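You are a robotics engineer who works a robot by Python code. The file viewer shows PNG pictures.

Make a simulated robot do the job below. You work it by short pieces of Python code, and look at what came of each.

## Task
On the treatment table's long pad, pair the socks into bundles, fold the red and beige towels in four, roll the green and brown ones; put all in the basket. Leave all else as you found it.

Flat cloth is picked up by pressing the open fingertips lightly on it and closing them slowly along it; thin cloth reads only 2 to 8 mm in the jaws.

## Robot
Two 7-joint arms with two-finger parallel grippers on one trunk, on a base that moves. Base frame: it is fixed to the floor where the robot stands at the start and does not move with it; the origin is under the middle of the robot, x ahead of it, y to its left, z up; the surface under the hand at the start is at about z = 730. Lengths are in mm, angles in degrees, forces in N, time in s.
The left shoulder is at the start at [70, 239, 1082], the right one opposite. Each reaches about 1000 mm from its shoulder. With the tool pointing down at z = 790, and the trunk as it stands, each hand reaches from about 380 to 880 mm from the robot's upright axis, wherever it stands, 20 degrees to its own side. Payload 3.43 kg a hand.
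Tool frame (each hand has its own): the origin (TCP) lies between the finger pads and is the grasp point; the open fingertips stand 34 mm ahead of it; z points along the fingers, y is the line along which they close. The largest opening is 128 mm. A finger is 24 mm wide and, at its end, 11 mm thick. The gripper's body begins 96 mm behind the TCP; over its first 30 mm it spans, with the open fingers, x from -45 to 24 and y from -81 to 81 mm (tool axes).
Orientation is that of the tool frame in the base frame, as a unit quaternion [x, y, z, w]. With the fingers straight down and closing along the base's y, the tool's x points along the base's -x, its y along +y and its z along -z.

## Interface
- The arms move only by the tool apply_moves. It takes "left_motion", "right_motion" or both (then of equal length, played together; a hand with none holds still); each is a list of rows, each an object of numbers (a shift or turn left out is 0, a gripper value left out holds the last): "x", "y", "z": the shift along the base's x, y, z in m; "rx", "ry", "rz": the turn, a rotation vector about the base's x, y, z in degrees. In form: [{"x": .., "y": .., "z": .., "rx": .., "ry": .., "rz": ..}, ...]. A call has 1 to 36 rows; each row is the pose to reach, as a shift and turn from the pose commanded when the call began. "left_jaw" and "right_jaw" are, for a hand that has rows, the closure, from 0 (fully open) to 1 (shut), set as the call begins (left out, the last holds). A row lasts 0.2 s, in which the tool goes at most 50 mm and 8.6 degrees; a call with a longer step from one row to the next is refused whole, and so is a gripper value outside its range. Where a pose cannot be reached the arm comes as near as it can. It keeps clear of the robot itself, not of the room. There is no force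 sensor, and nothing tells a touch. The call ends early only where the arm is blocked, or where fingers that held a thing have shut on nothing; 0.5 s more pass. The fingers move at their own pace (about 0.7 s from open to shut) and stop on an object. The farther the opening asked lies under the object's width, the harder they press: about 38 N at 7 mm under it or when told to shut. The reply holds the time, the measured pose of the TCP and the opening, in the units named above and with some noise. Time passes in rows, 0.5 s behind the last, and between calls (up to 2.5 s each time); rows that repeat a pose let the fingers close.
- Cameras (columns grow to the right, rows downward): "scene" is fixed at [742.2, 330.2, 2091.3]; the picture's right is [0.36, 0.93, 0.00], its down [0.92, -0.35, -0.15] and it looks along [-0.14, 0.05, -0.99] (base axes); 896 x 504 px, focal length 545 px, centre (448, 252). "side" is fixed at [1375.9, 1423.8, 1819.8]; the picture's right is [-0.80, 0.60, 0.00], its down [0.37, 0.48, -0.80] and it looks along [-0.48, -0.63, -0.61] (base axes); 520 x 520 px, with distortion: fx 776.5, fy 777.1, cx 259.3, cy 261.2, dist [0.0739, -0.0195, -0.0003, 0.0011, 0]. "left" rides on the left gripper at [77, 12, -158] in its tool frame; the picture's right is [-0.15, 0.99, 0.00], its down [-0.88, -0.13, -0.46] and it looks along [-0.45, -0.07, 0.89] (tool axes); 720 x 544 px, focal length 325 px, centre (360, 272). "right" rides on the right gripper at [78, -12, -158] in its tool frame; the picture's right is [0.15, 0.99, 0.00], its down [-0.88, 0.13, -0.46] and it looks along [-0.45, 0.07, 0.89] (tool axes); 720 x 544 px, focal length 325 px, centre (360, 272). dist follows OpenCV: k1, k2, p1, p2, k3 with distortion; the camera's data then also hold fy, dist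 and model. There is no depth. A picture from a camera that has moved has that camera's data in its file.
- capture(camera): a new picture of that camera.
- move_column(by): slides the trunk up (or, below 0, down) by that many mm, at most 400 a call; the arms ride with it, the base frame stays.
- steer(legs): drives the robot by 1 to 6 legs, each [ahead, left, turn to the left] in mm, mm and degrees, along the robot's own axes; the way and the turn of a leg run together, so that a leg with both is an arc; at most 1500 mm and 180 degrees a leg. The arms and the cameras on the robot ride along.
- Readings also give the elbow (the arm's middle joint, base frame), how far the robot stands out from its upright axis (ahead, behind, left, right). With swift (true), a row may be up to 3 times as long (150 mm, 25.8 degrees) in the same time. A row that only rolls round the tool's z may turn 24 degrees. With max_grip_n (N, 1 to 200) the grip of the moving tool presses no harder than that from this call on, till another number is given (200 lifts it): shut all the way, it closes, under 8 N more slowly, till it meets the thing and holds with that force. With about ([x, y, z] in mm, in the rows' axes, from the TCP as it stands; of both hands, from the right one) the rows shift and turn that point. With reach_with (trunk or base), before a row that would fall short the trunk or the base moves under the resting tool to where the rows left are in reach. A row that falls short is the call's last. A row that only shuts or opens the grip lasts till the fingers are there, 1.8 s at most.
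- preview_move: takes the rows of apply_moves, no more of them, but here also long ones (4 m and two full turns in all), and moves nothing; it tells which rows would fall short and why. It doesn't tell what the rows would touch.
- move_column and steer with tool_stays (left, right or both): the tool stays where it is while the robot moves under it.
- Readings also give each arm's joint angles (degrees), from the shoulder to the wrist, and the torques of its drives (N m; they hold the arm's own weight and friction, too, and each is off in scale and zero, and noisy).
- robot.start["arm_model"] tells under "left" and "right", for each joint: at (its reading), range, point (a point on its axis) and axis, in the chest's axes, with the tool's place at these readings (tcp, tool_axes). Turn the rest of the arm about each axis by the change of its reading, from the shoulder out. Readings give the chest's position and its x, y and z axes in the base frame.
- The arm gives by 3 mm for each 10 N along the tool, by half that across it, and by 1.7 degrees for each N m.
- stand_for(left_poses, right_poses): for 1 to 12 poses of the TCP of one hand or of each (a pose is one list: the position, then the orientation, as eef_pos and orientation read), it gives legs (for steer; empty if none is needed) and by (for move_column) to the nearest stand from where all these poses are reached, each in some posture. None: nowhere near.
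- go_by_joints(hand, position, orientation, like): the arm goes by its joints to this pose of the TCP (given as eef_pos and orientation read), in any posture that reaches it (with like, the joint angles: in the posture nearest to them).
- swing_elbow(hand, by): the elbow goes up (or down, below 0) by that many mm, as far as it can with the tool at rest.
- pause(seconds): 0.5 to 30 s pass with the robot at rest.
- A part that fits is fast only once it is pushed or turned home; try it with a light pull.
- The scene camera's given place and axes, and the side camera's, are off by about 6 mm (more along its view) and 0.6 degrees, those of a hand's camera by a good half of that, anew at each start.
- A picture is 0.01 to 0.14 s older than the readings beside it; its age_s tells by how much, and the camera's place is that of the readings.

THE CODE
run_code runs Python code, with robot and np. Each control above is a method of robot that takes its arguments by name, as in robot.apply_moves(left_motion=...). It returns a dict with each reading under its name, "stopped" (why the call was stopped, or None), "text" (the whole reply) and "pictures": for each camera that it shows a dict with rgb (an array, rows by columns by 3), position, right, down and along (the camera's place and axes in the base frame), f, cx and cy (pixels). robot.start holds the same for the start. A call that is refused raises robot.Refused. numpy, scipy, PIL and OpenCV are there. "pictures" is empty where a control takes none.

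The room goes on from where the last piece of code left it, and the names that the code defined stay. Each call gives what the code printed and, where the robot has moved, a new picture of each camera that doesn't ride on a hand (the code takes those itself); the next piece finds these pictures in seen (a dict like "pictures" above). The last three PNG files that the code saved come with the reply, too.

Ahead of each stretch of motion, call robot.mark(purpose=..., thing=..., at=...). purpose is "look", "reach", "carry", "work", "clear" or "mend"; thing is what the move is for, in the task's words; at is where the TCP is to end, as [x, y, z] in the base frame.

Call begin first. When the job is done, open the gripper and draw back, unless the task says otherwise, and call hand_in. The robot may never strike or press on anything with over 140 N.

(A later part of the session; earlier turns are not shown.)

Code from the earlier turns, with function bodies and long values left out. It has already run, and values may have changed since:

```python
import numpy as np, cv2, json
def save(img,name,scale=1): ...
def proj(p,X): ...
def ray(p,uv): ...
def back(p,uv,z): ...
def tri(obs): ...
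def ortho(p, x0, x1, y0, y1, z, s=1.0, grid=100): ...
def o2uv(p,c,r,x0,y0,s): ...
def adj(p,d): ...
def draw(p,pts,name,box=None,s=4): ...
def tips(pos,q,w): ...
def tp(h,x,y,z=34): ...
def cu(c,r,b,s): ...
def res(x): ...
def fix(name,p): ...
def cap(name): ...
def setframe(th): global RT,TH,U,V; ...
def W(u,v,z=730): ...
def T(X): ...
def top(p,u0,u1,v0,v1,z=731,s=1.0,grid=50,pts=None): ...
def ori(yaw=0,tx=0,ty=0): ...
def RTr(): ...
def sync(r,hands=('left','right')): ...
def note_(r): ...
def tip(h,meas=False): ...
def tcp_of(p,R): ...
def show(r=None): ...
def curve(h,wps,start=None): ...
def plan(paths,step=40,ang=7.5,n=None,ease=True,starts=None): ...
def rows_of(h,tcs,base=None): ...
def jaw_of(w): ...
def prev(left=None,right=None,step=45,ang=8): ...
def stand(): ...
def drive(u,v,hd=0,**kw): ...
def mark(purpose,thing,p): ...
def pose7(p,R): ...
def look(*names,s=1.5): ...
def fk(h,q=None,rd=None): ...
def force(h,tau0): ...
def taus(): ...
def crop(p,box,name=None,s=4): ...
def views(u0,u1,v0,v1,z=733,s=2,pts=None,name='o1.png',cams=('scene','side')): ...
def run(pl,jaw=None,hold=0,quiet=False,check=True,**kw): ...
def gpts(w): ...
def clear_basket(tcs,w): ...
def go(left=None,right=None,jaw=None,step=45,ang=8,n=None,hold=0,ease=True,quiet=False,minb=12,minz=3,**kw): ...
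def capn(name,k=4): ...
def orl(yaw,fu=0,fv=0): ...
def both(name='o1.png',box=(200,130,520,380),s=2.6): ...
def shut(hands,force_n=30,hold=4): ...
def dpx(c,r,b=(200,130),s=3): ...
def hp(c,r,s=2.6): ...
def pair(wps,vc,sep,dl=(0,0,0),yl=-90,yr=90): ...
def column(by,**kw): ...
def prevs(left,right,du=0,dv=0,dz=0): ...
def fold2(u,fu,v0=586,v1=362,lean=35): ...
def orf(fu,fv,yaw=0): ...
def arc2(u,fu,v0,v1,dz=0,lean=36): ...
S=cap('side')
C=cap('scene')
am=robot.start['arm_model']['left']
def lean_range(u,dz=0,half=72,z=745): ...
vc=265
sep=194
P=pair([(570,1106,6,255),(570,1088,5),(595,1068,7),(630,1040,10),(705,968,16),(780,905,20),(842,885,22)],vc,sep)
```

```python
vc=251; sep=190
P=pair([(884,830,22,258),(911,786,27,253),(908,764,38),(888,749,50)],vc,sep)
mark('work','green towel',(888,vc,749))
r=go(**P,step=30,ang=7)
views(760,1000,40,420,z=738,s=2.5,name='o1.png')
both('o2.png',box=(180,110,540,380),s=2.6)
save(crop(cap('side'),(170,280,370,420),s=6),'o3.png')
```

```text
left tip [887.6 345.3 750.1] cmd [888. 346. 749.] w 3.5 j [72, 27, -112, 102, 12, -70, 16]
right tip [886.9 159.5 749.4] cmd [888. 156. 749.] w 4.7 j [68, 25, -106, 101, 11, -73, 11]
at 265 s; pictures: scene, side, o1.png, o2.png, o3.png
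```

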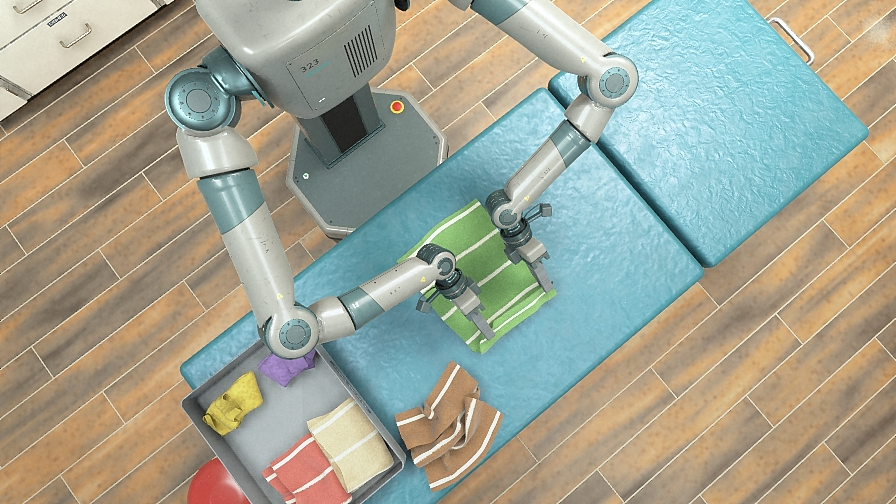

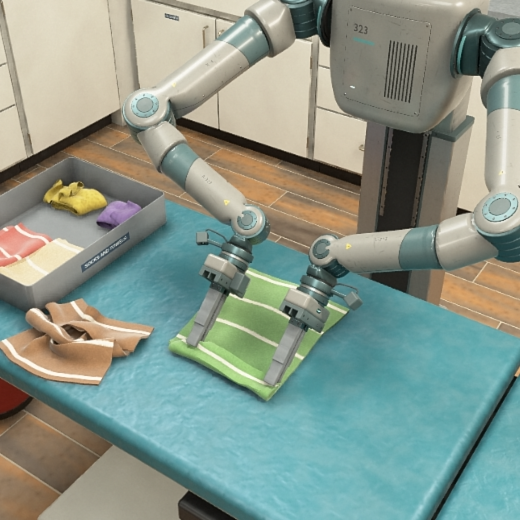

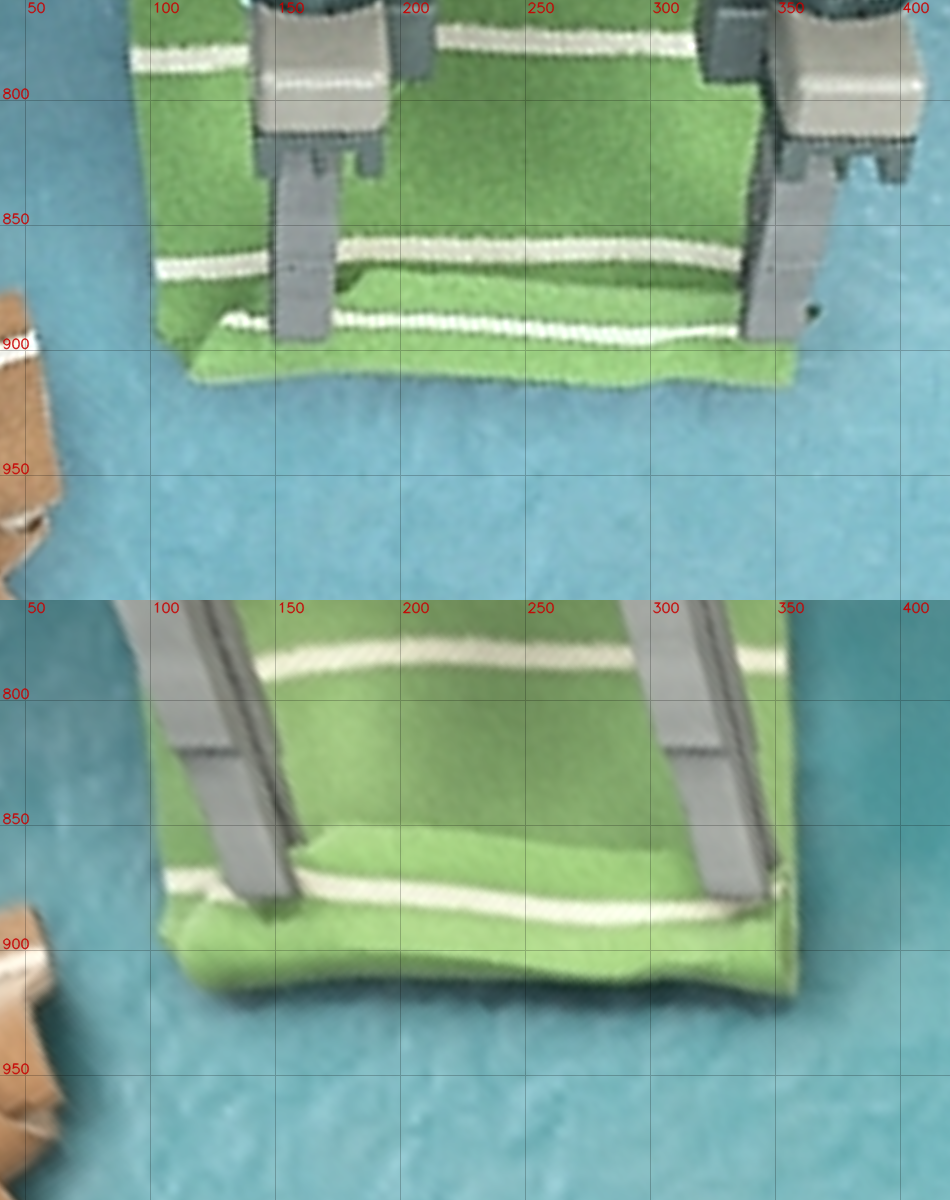

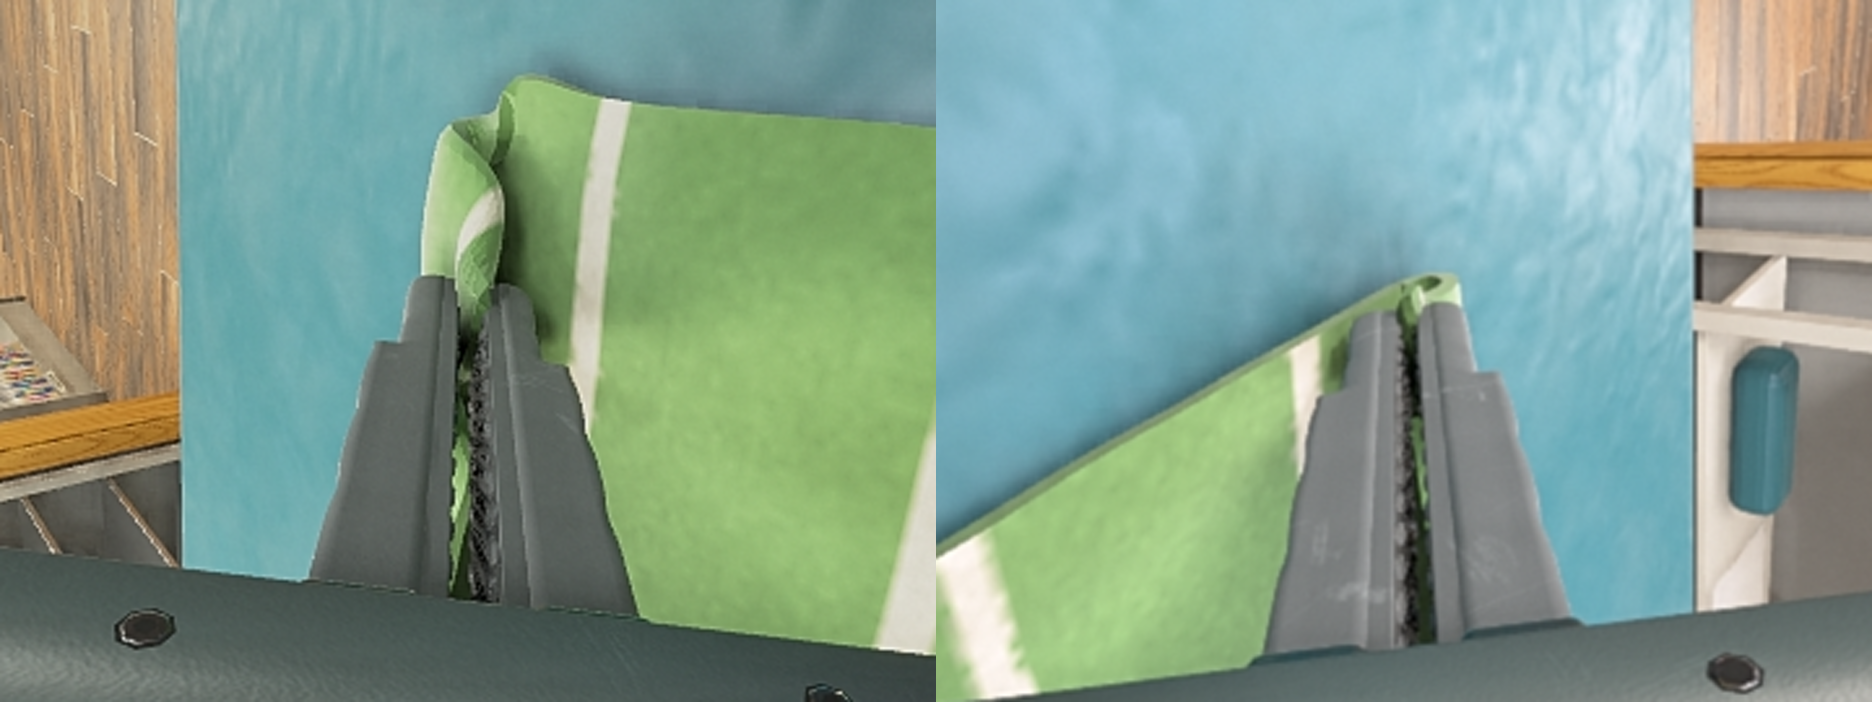

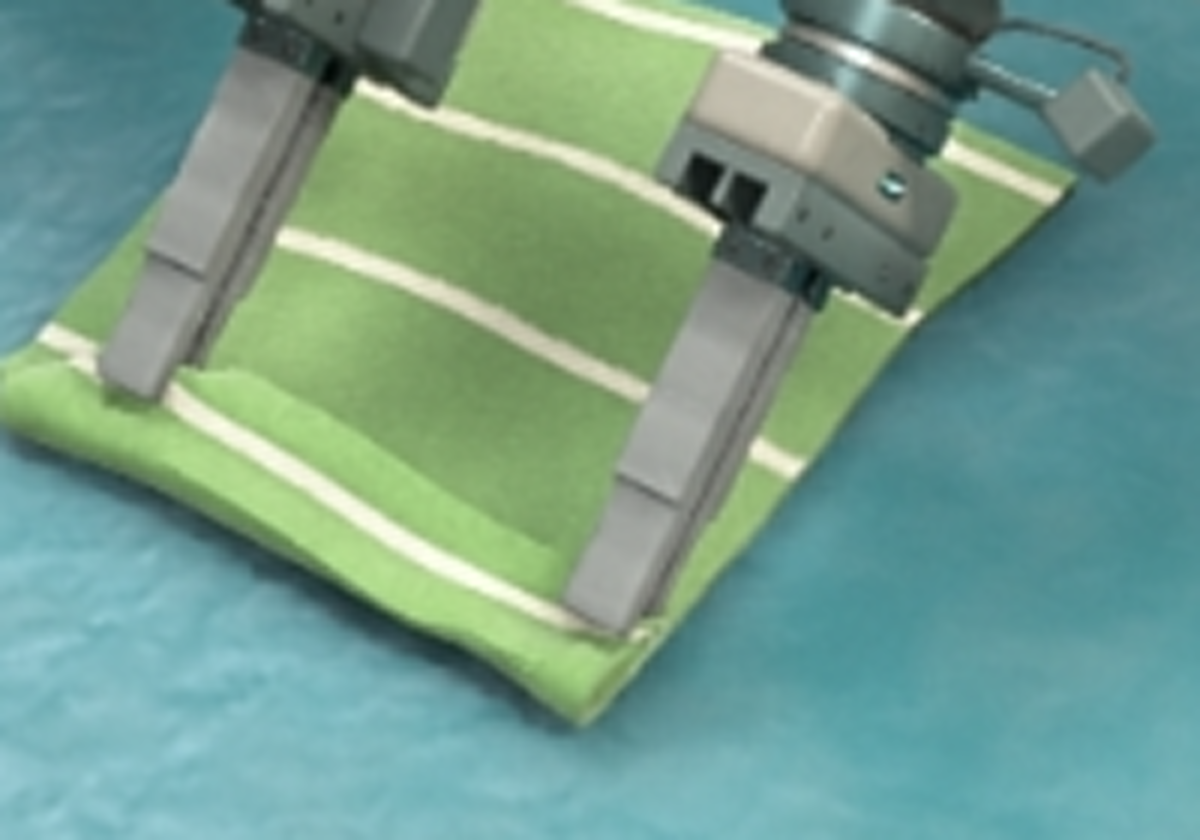

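```python
mark('work','green towel',(874,249,748))
go(**pair([(874,748,50,249)],vc,190),n=2,quiet=True)
mark('clear','green towel',(842,249,752))
go(**pair([(874,748,50,249)],vc,190),n=1,hold=1,jaw={'left':18,'right':18},quiet=True)
go(**pair([(858,749,50,249),(842,756,46,249),(842,782,32,245)],vc,186),step=25)
views(760,1000,40,420,z=738,s=2.5,name='o1.png')
both('o2.png',box=(140,110,580,380),s=2.1)
save(crop(cap('side'),(150,280,370,420),s=6),'o3.png')
```

```text
left tip [842.2 337.9 781.2] cmd [842. 338. 782.] w 17.6 j [80, 27, -109, 107, 39, -70, 6]
right tip [841.8 152.2 781.8] cmd [842. 152. 782.] w 17.6 j [75, 27, -101, 107, 38, -75, 1]
at 269 s; pictures: scene, side, o1.png, o2.png, o3.png
```

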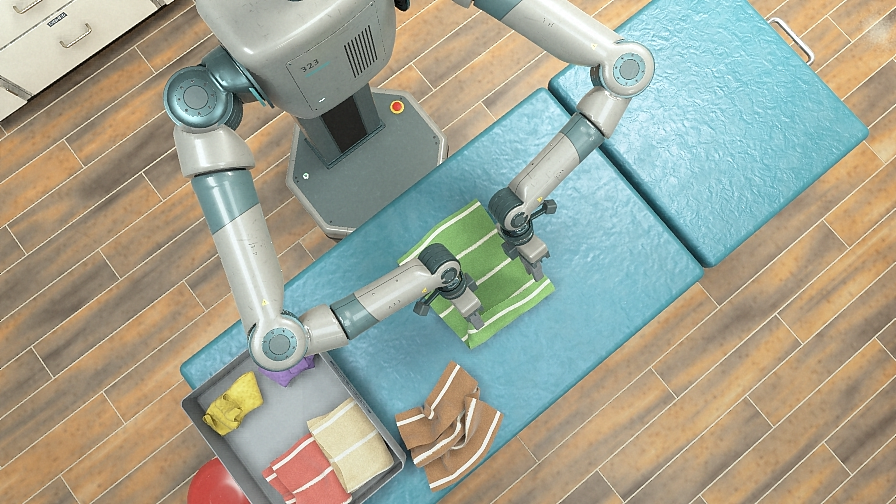

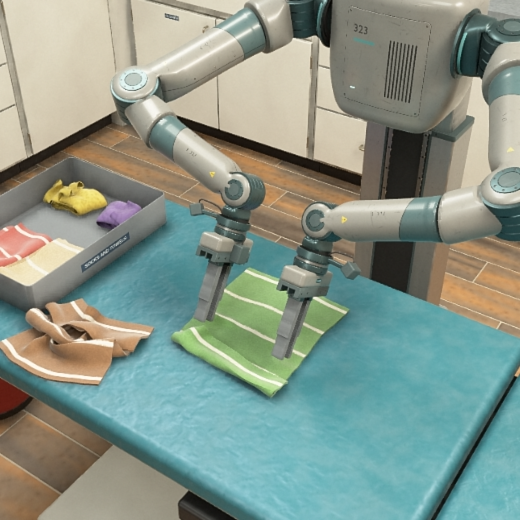

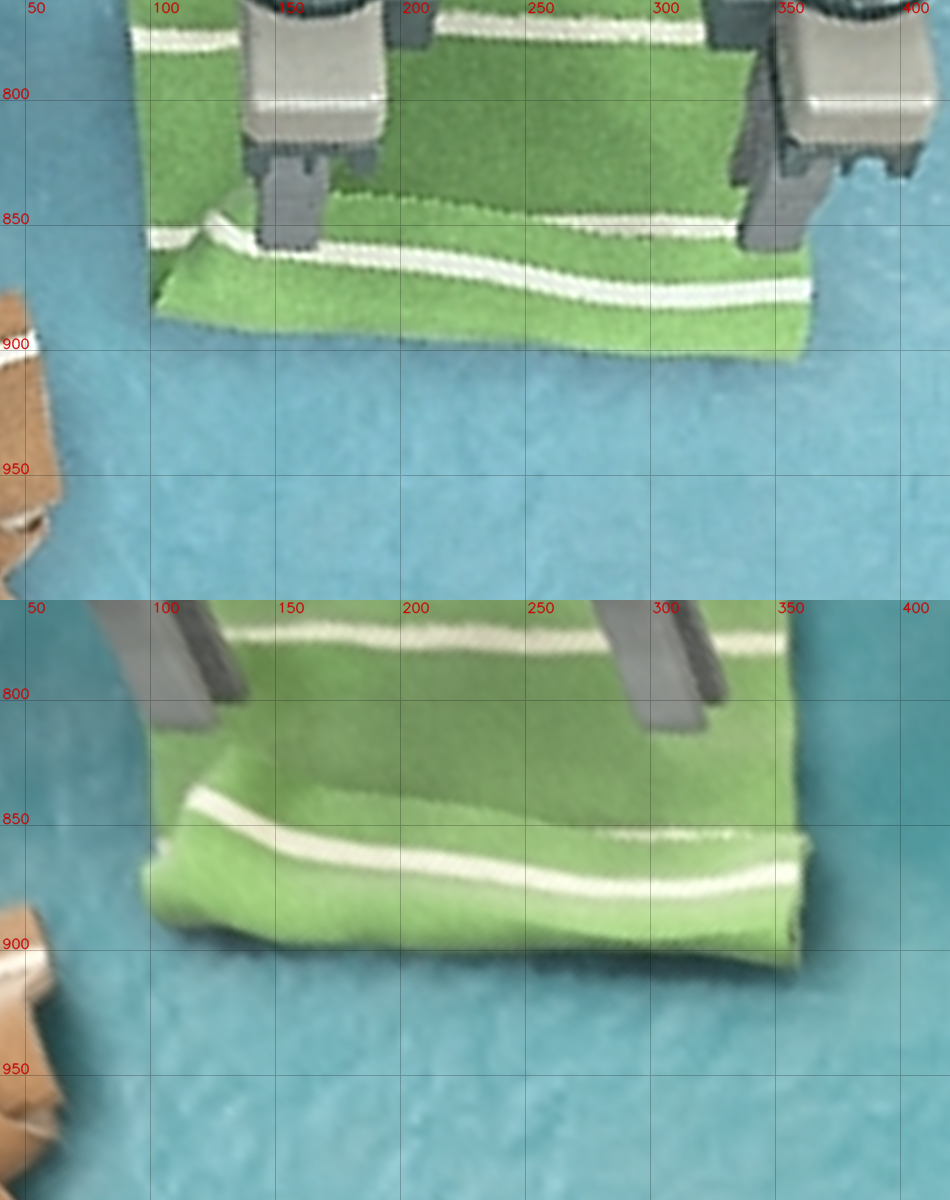

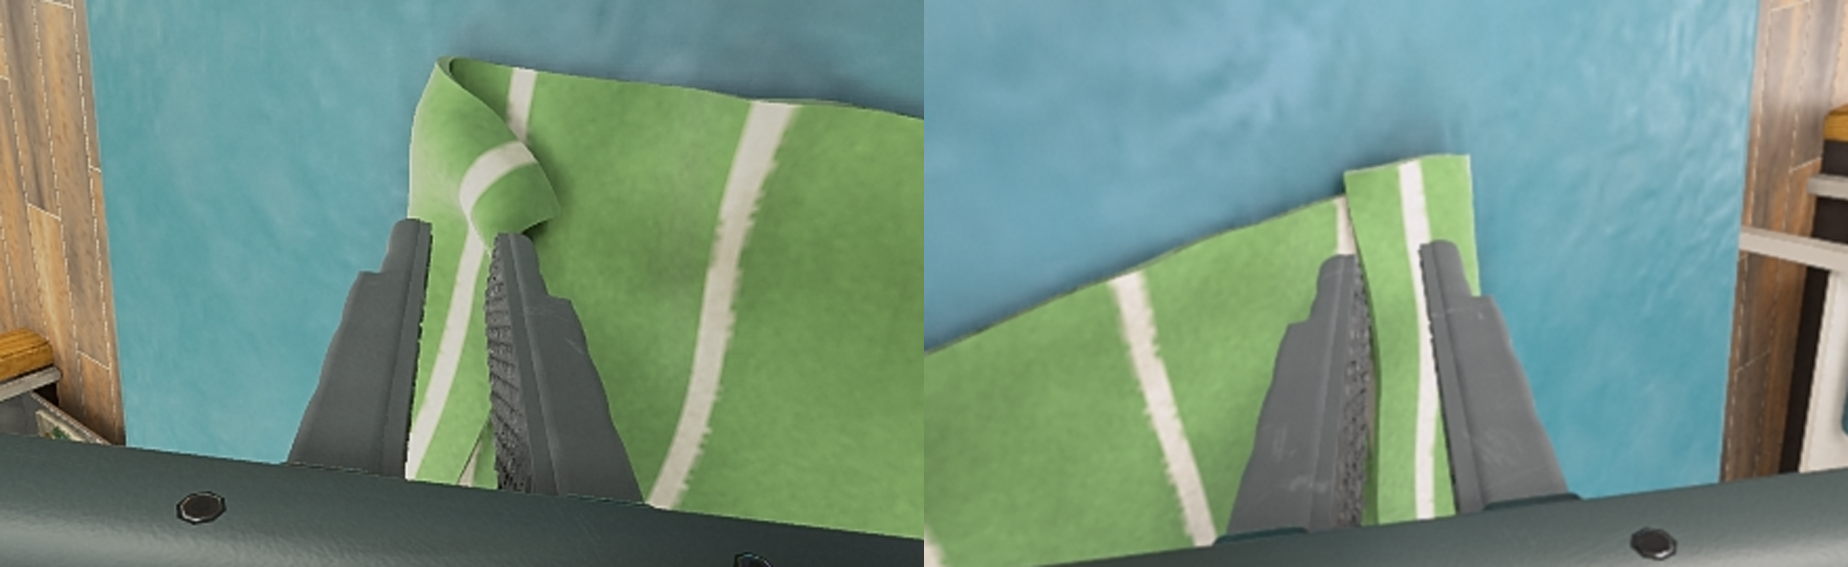

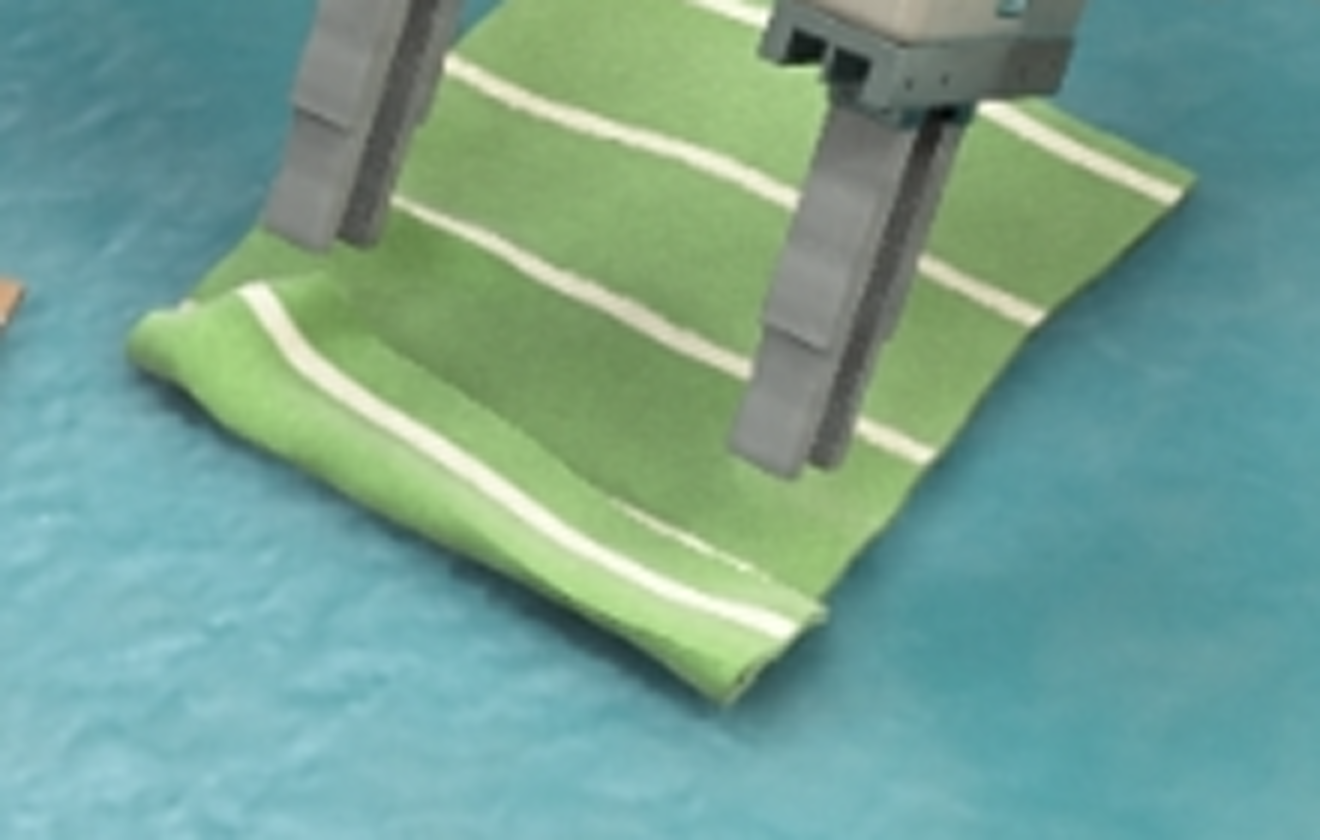

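```python
def two(wl,wr,vl,vr):
    return dict(left=[((w[0],vl,w[1]),orl(-90,w[2])) for w in wl],right=[((w[0],vr,w[1]),orl(90,w[2])) for w in wr])
mark('reach','green towel',(885,235,732))
go(**two([(872,782,12),(889,762,-1),(890,745,-3)],[(866,782,12),(880,762,-1),(881,745,-3)],310,160),jaw={'left':36,'right':36},step=30,quiet=True)
t0=taus()
both('o1.png',box=(140,110,580,380),s=2.1)
go(**two([(890,732,-3)],[(881,732,-3)],310,160),n=2)
for h in('left','right'): print(h,force(h,t0[h])[0])
both('o2.png',box=(140,110,580,380),s=2.1)
```

```text
left tip [890.7 310.2 735. ] cmd [890. 310. 732.] w 35.5 j [78, 10, -101, 56, 89, -74, -44]
right tip [880.8 159.8 734.6] cmd [881. 160. 732.] w 35.9 j [75, 13, -95, 60, 83, -77, -42]
left [-0.2  2.1  6. ]
right [ 0.9 -0.4  6.9]
at 272 s; pictures: scene, side, o1.png, o2.png
```

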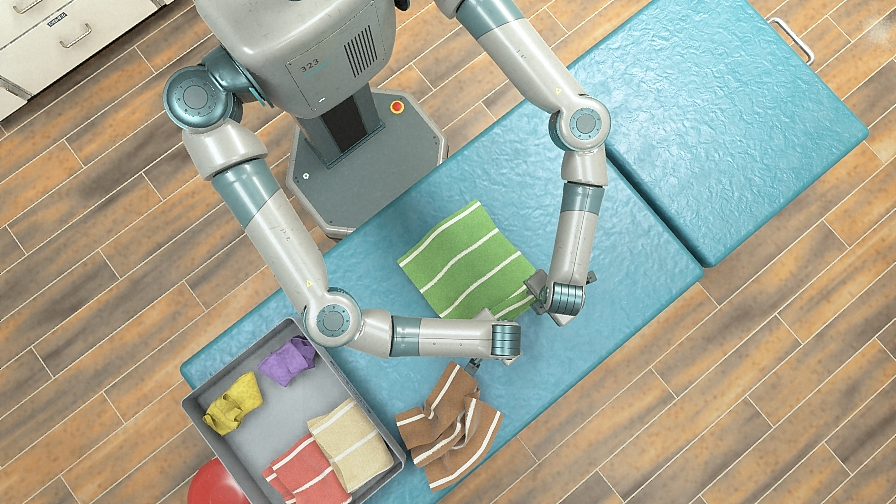

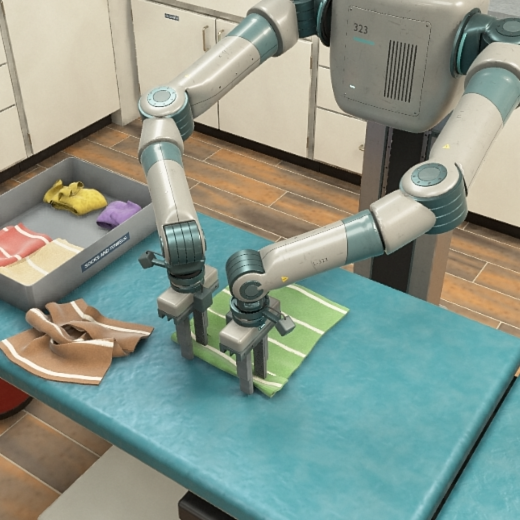

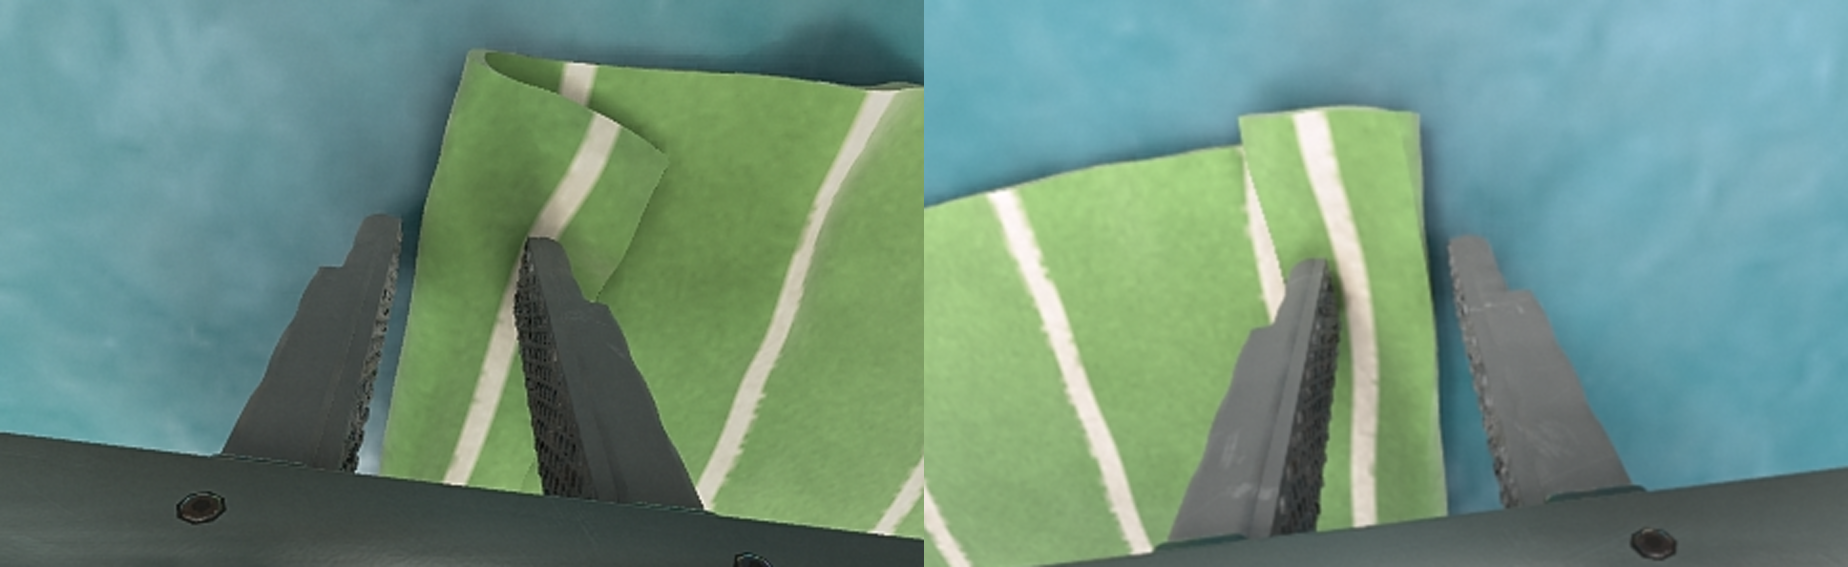

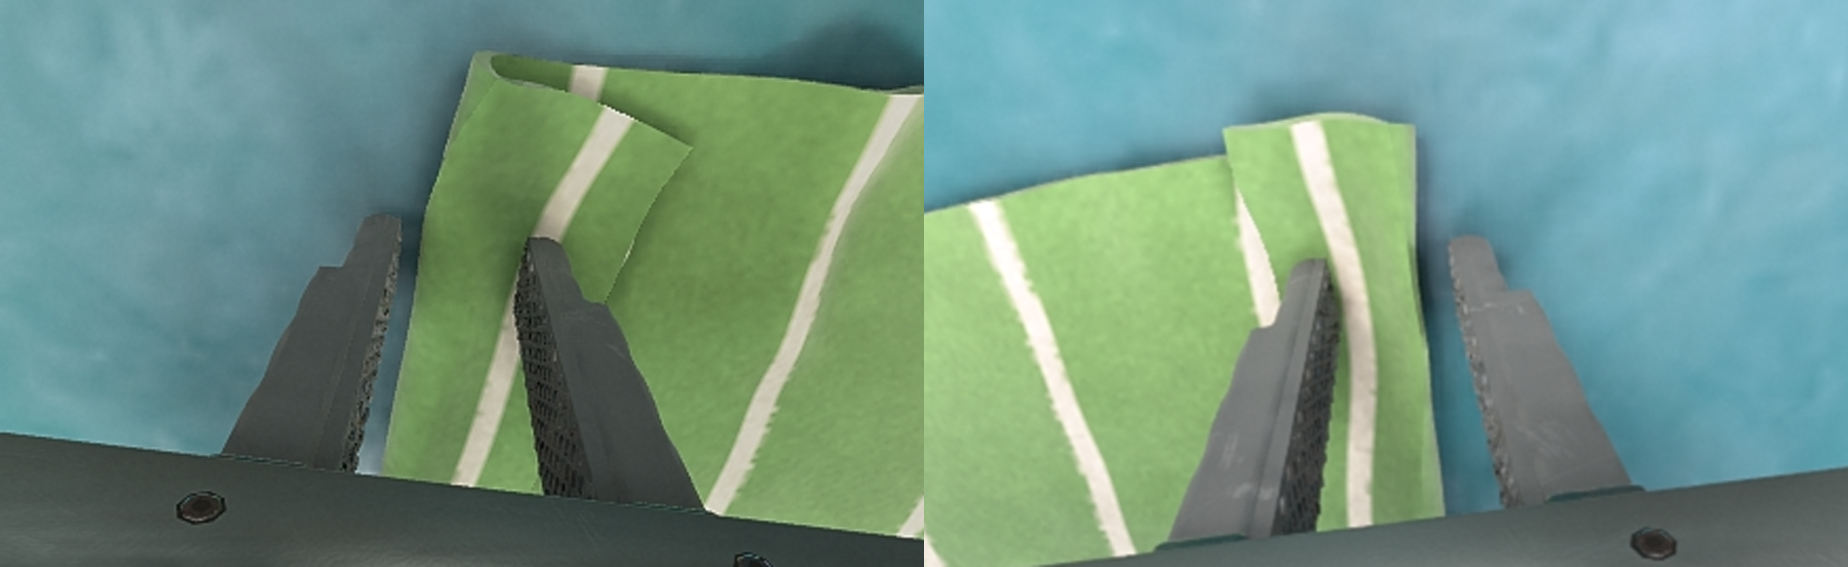

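```python
mark('work','green towel',(885,235,732))
shut(['left','right'])
both('o2.png',box=(140,110,580,380),s=2.1)
views(740,1000,40,420,z=736,s=2.5,name='o1.png')
save(crop(cap('side'),(150,280,370,420),s=6),'o3.png')
```

```text
left tip [890.9 309.4 735.8] cmd [890. 310. 732.] w 5.5 j [77, 10, -101, 55, 90, -74, -44]
right tip [881.5 159.6 736.5] cmd [881. 160. 732.] w 5.1 j [75, 13, -95, 60, 83, -77, -42]
at 274 s; pictures: scene, side, o2.png, o1.png, o3.png
```

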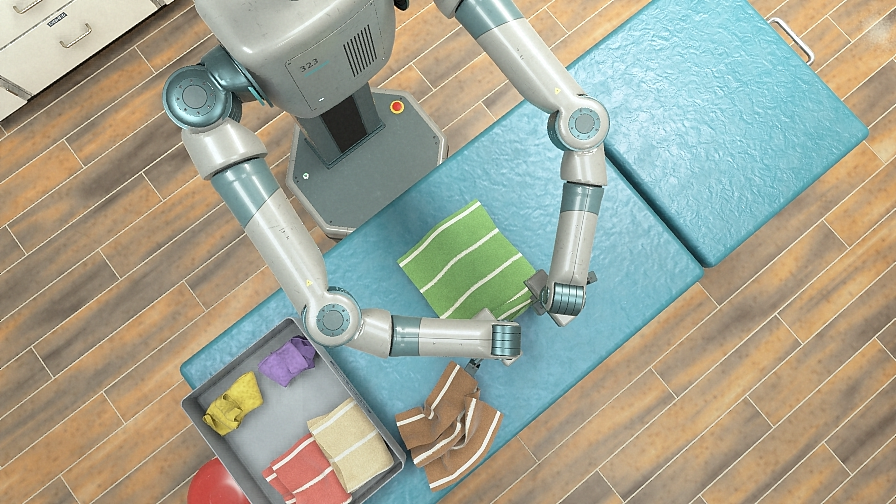

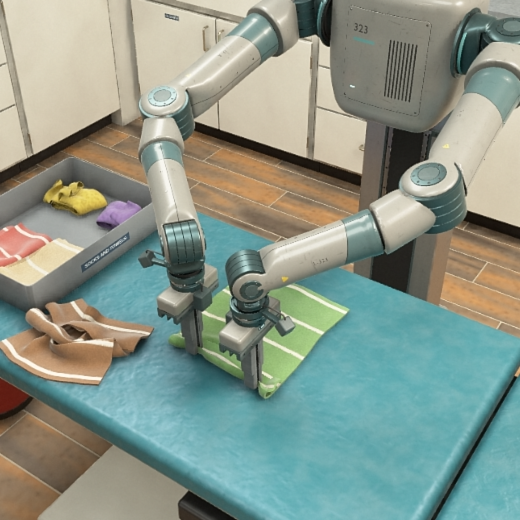

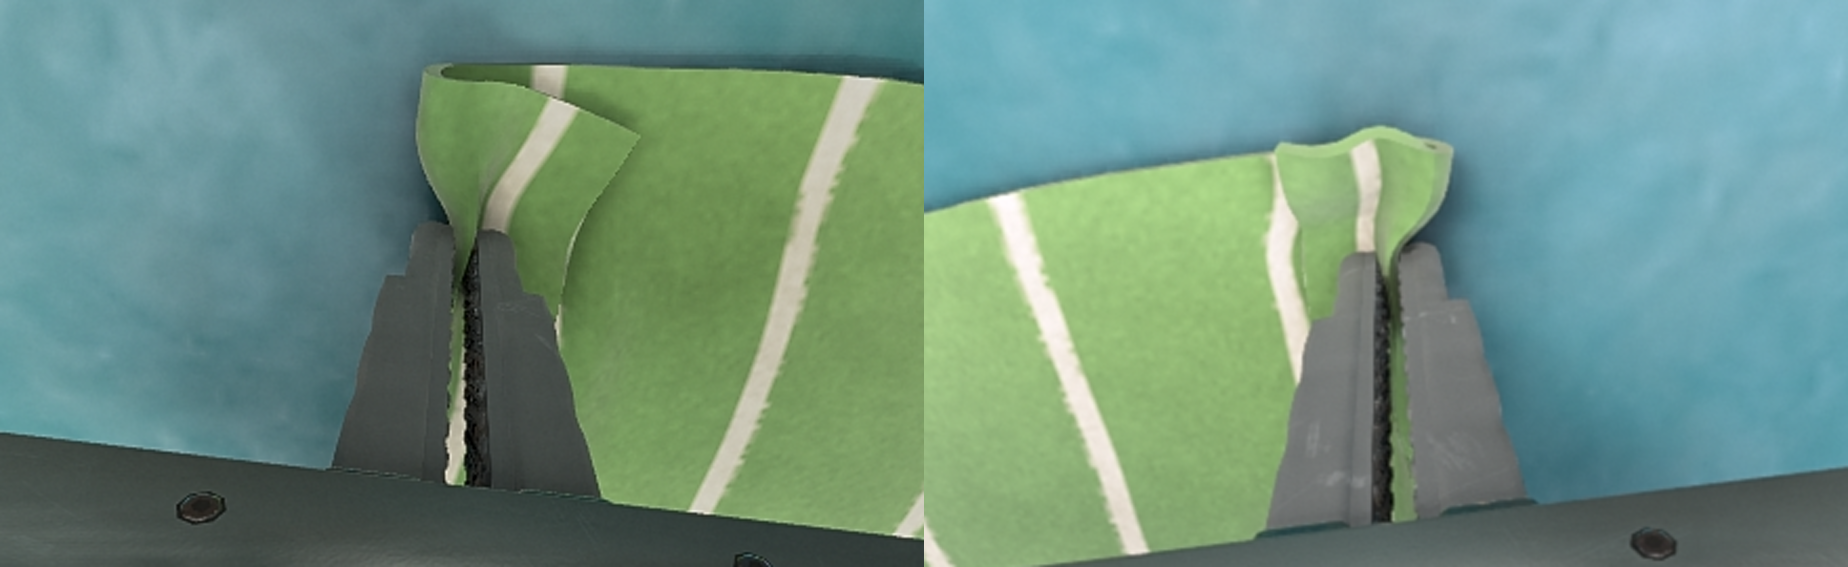

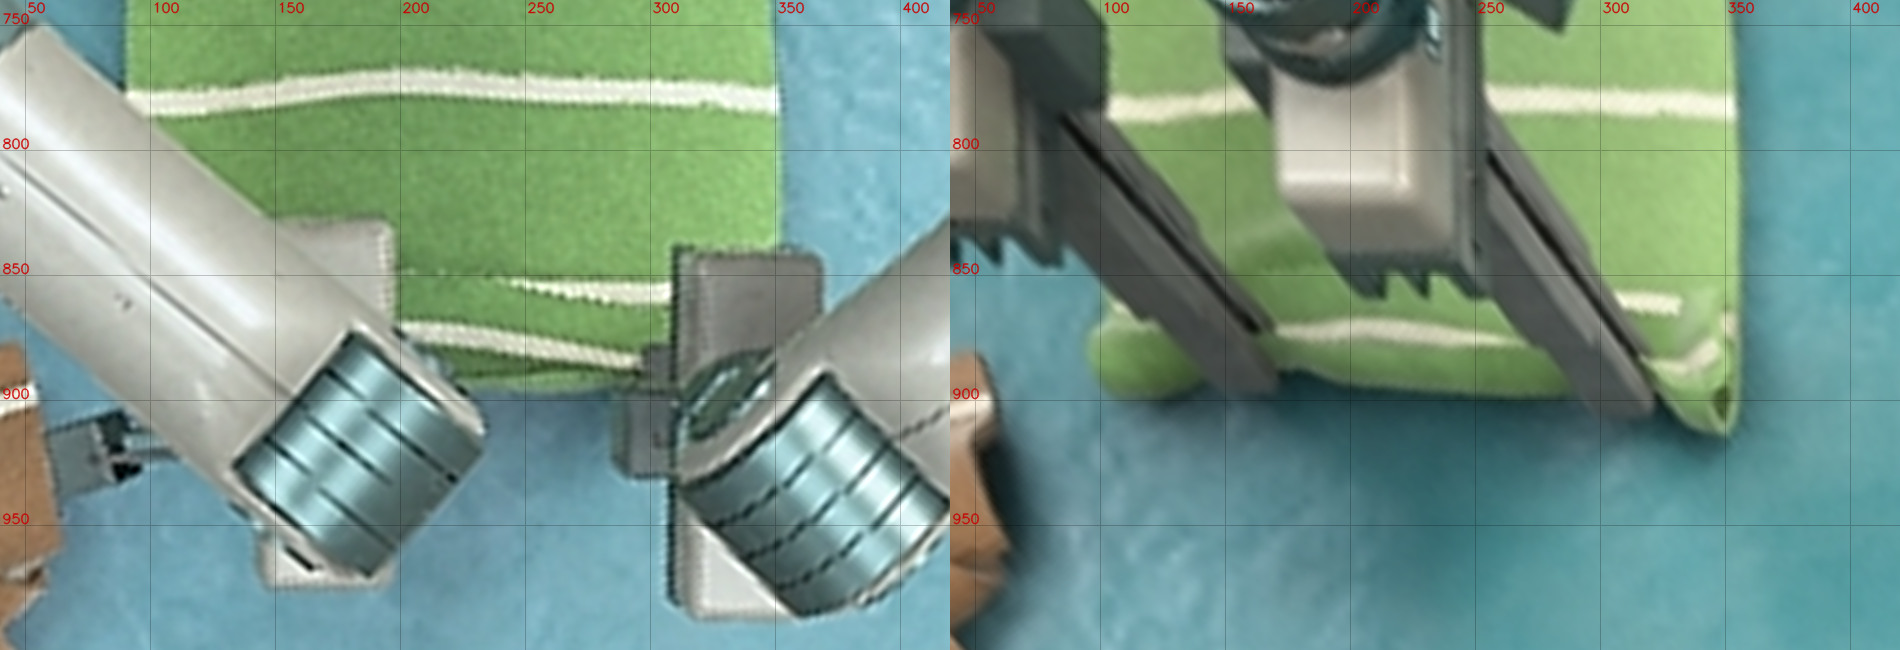

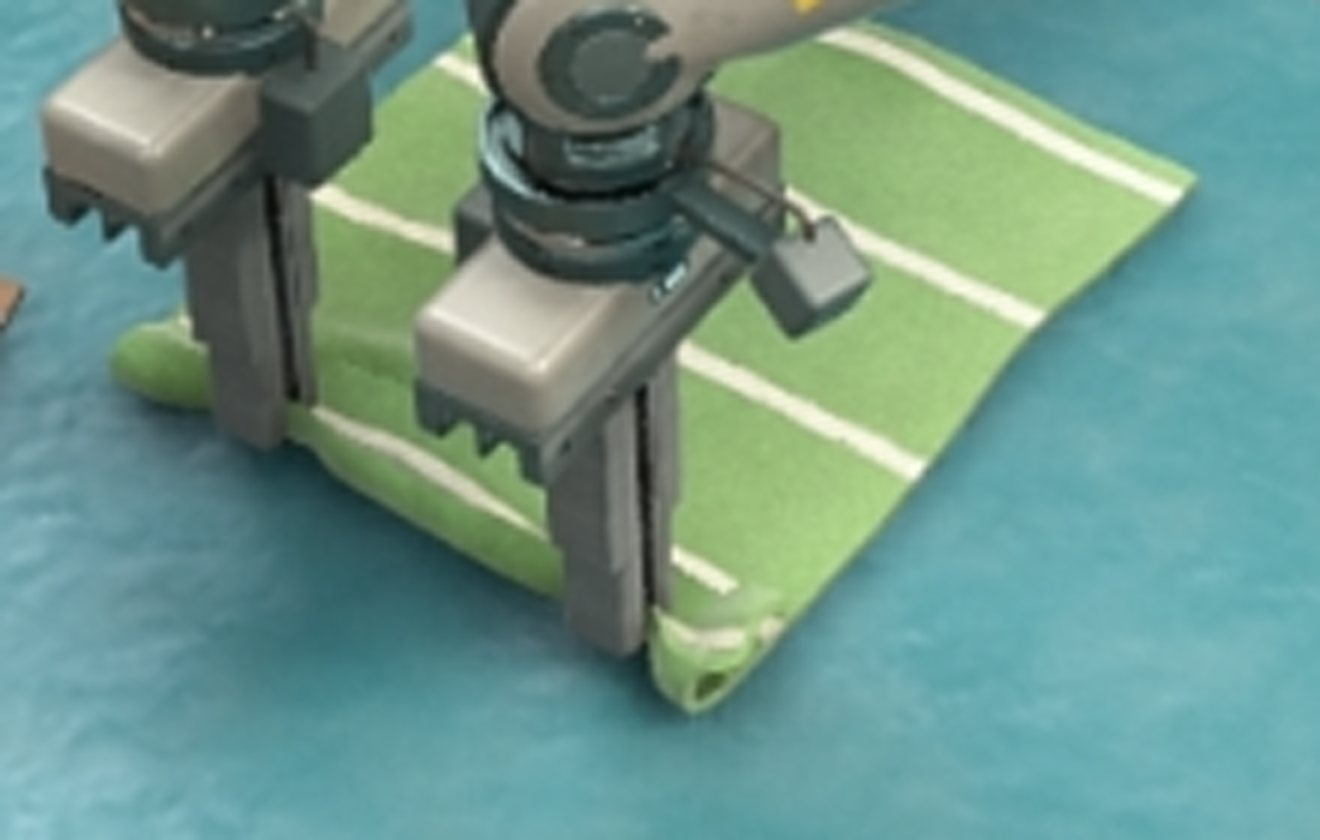

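```python
mark('work','green towel',(839,235,751))
go(**two([(884,750,8),(866,761,28),(848,757,46),(836,751,58)],[(877,749,8),(864,758,28),(851,756,46),(842,751,58)],308,160),step=30,ang=8)
both('o2.png',box=(140,110,580,380),s=2.1)
views(740,1000,40,420,z=738,s=2.5,name='o1.png')
save(crop(cap('side'),(150,280,370,420),s=6),'o3.png')
```

```text
left tip [836.2 308.2 751.5] cmd [836. 308. 751.] w 4.7 j [71, 21, -120, 108, 1, -84, 27]
right tip [841.2 159.5 750.4] cmd [842. 160. 751.] w 4.7 j [65, 24, -112, 108, -2, -83, 20]
at 277 s; pictures: scene, side, o2.png, o1.png, o3.png
```

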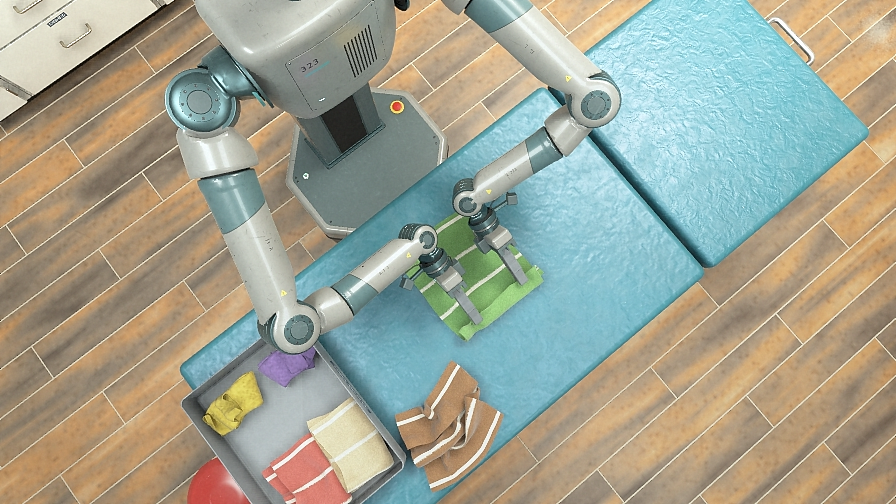

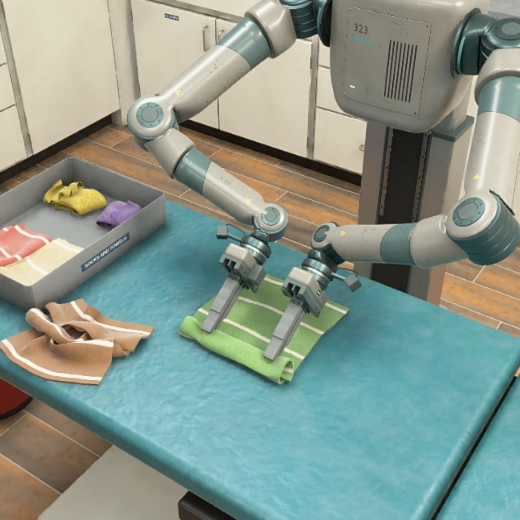

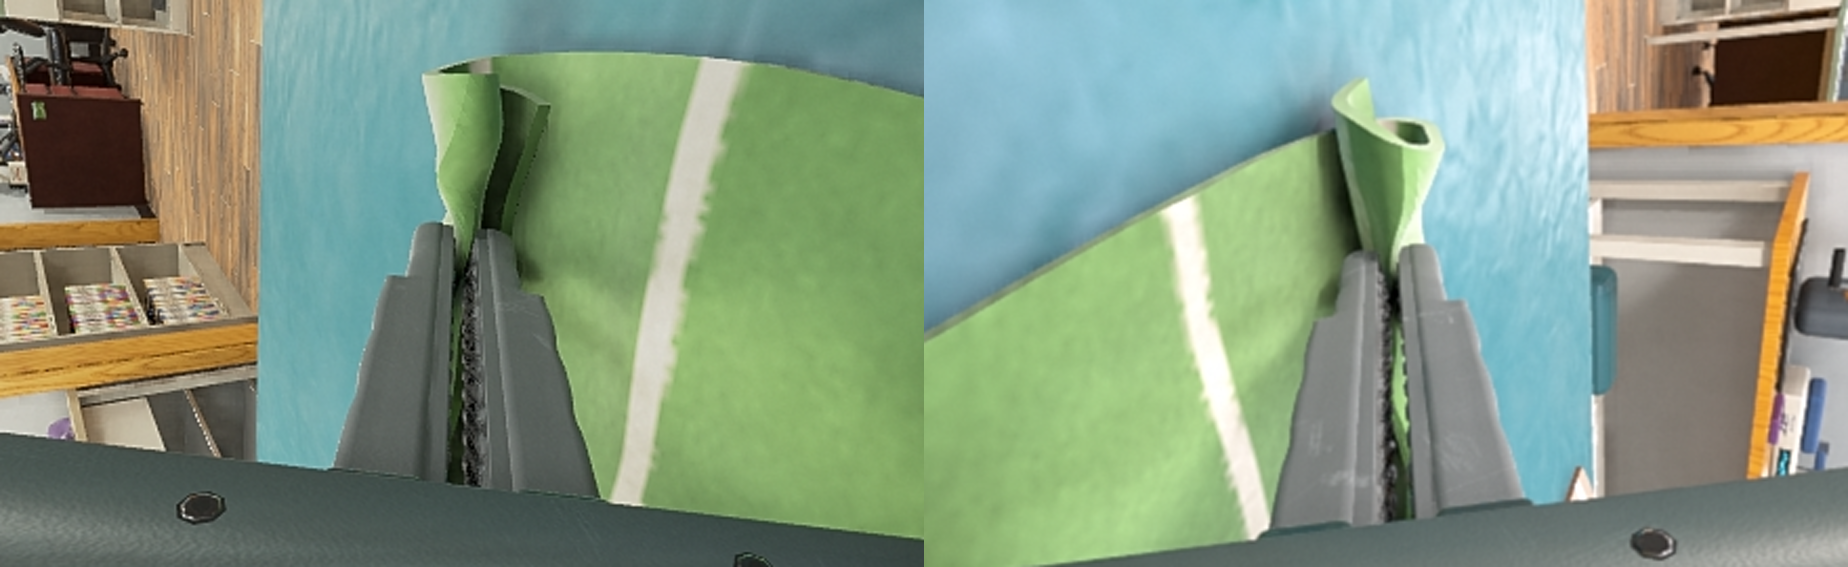

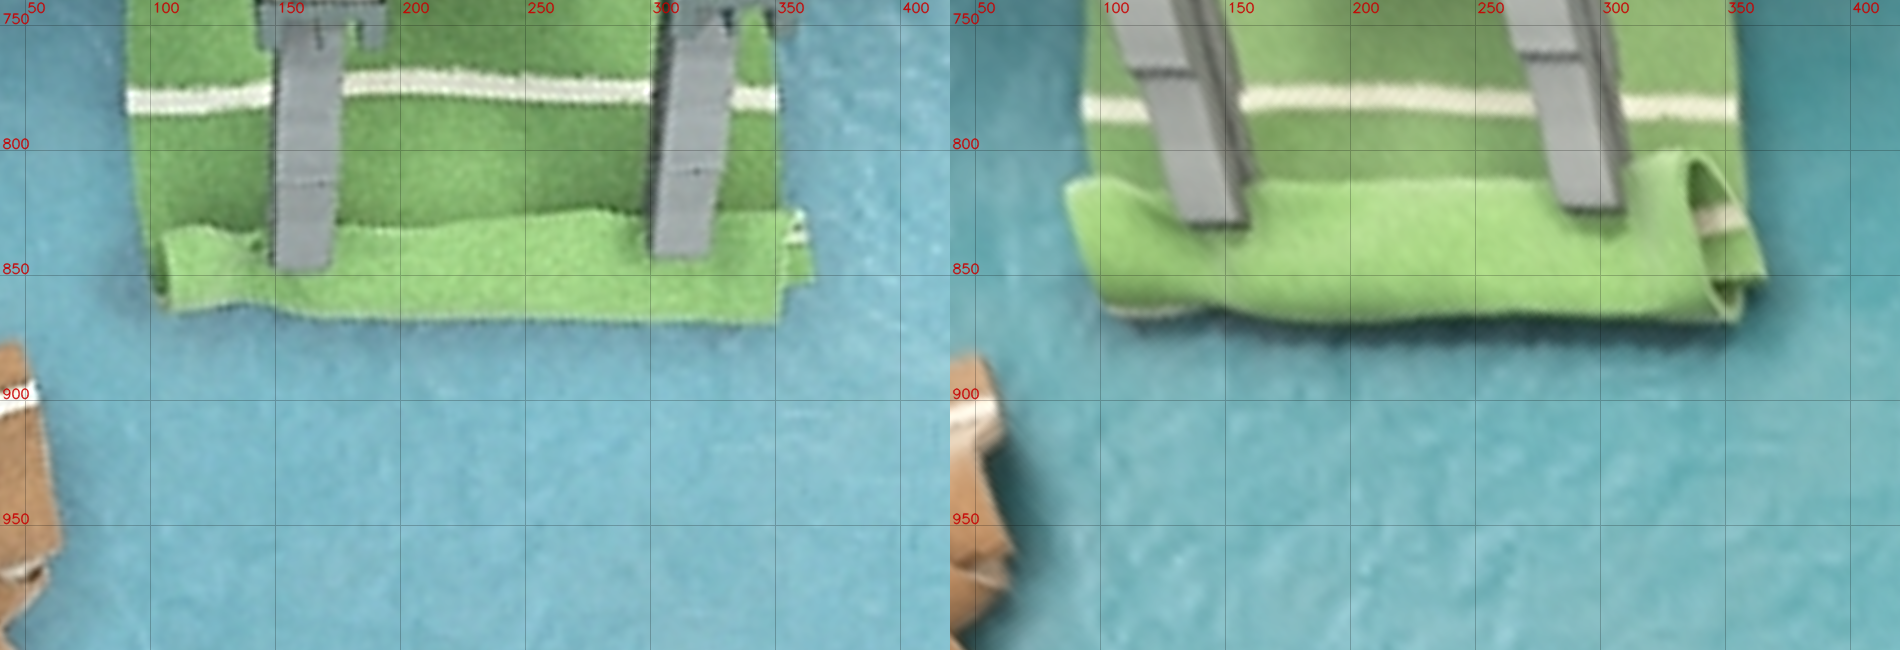

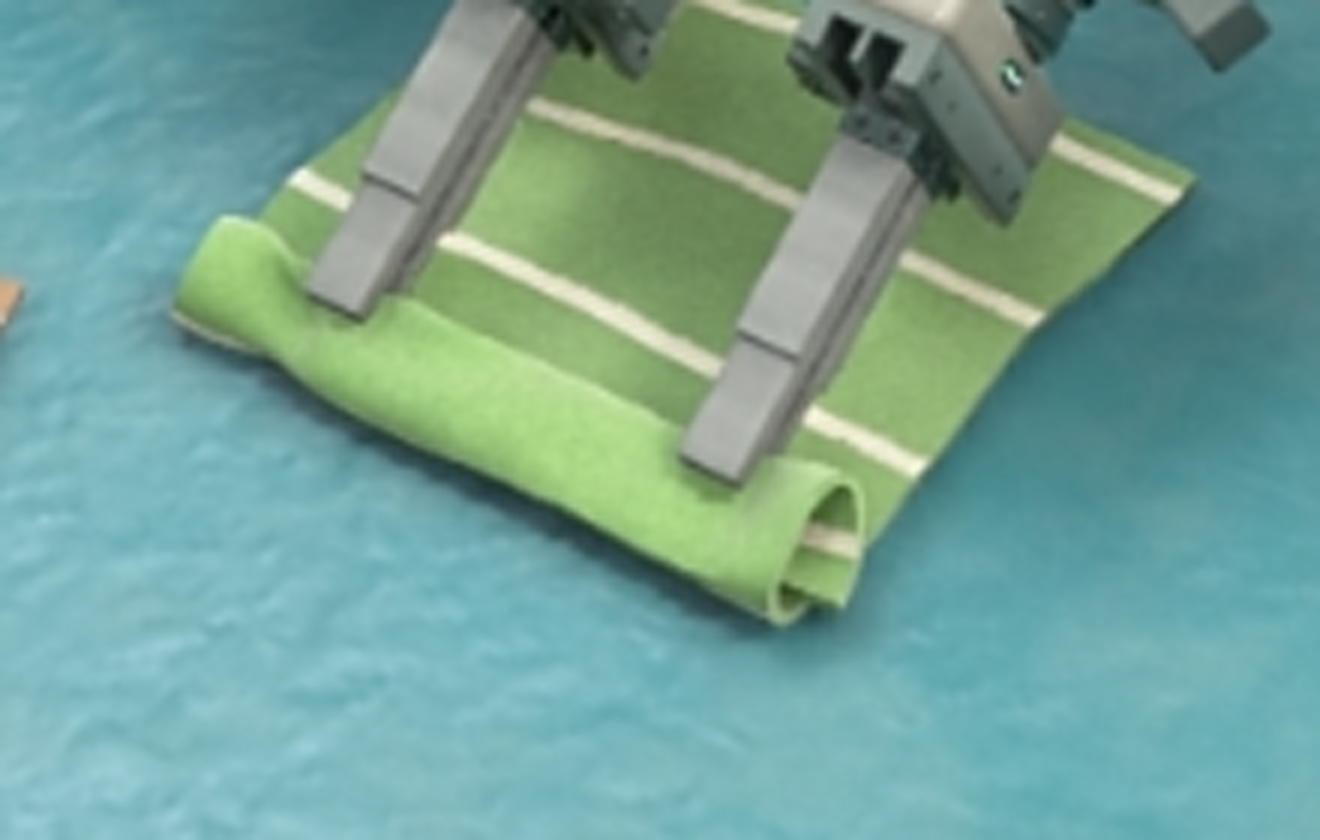

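```python
crop(cap('right'),(290,110,470,290),'o1.png',s=6)
crop(cap('left'),(280,110,460,290),'o2.png',s=6)
crop(cap('scene'),(440,255,560,355),'o3.png',s=9);
```

```text
at 277 s; pictures: o1.png, o2.png, o3.png
```

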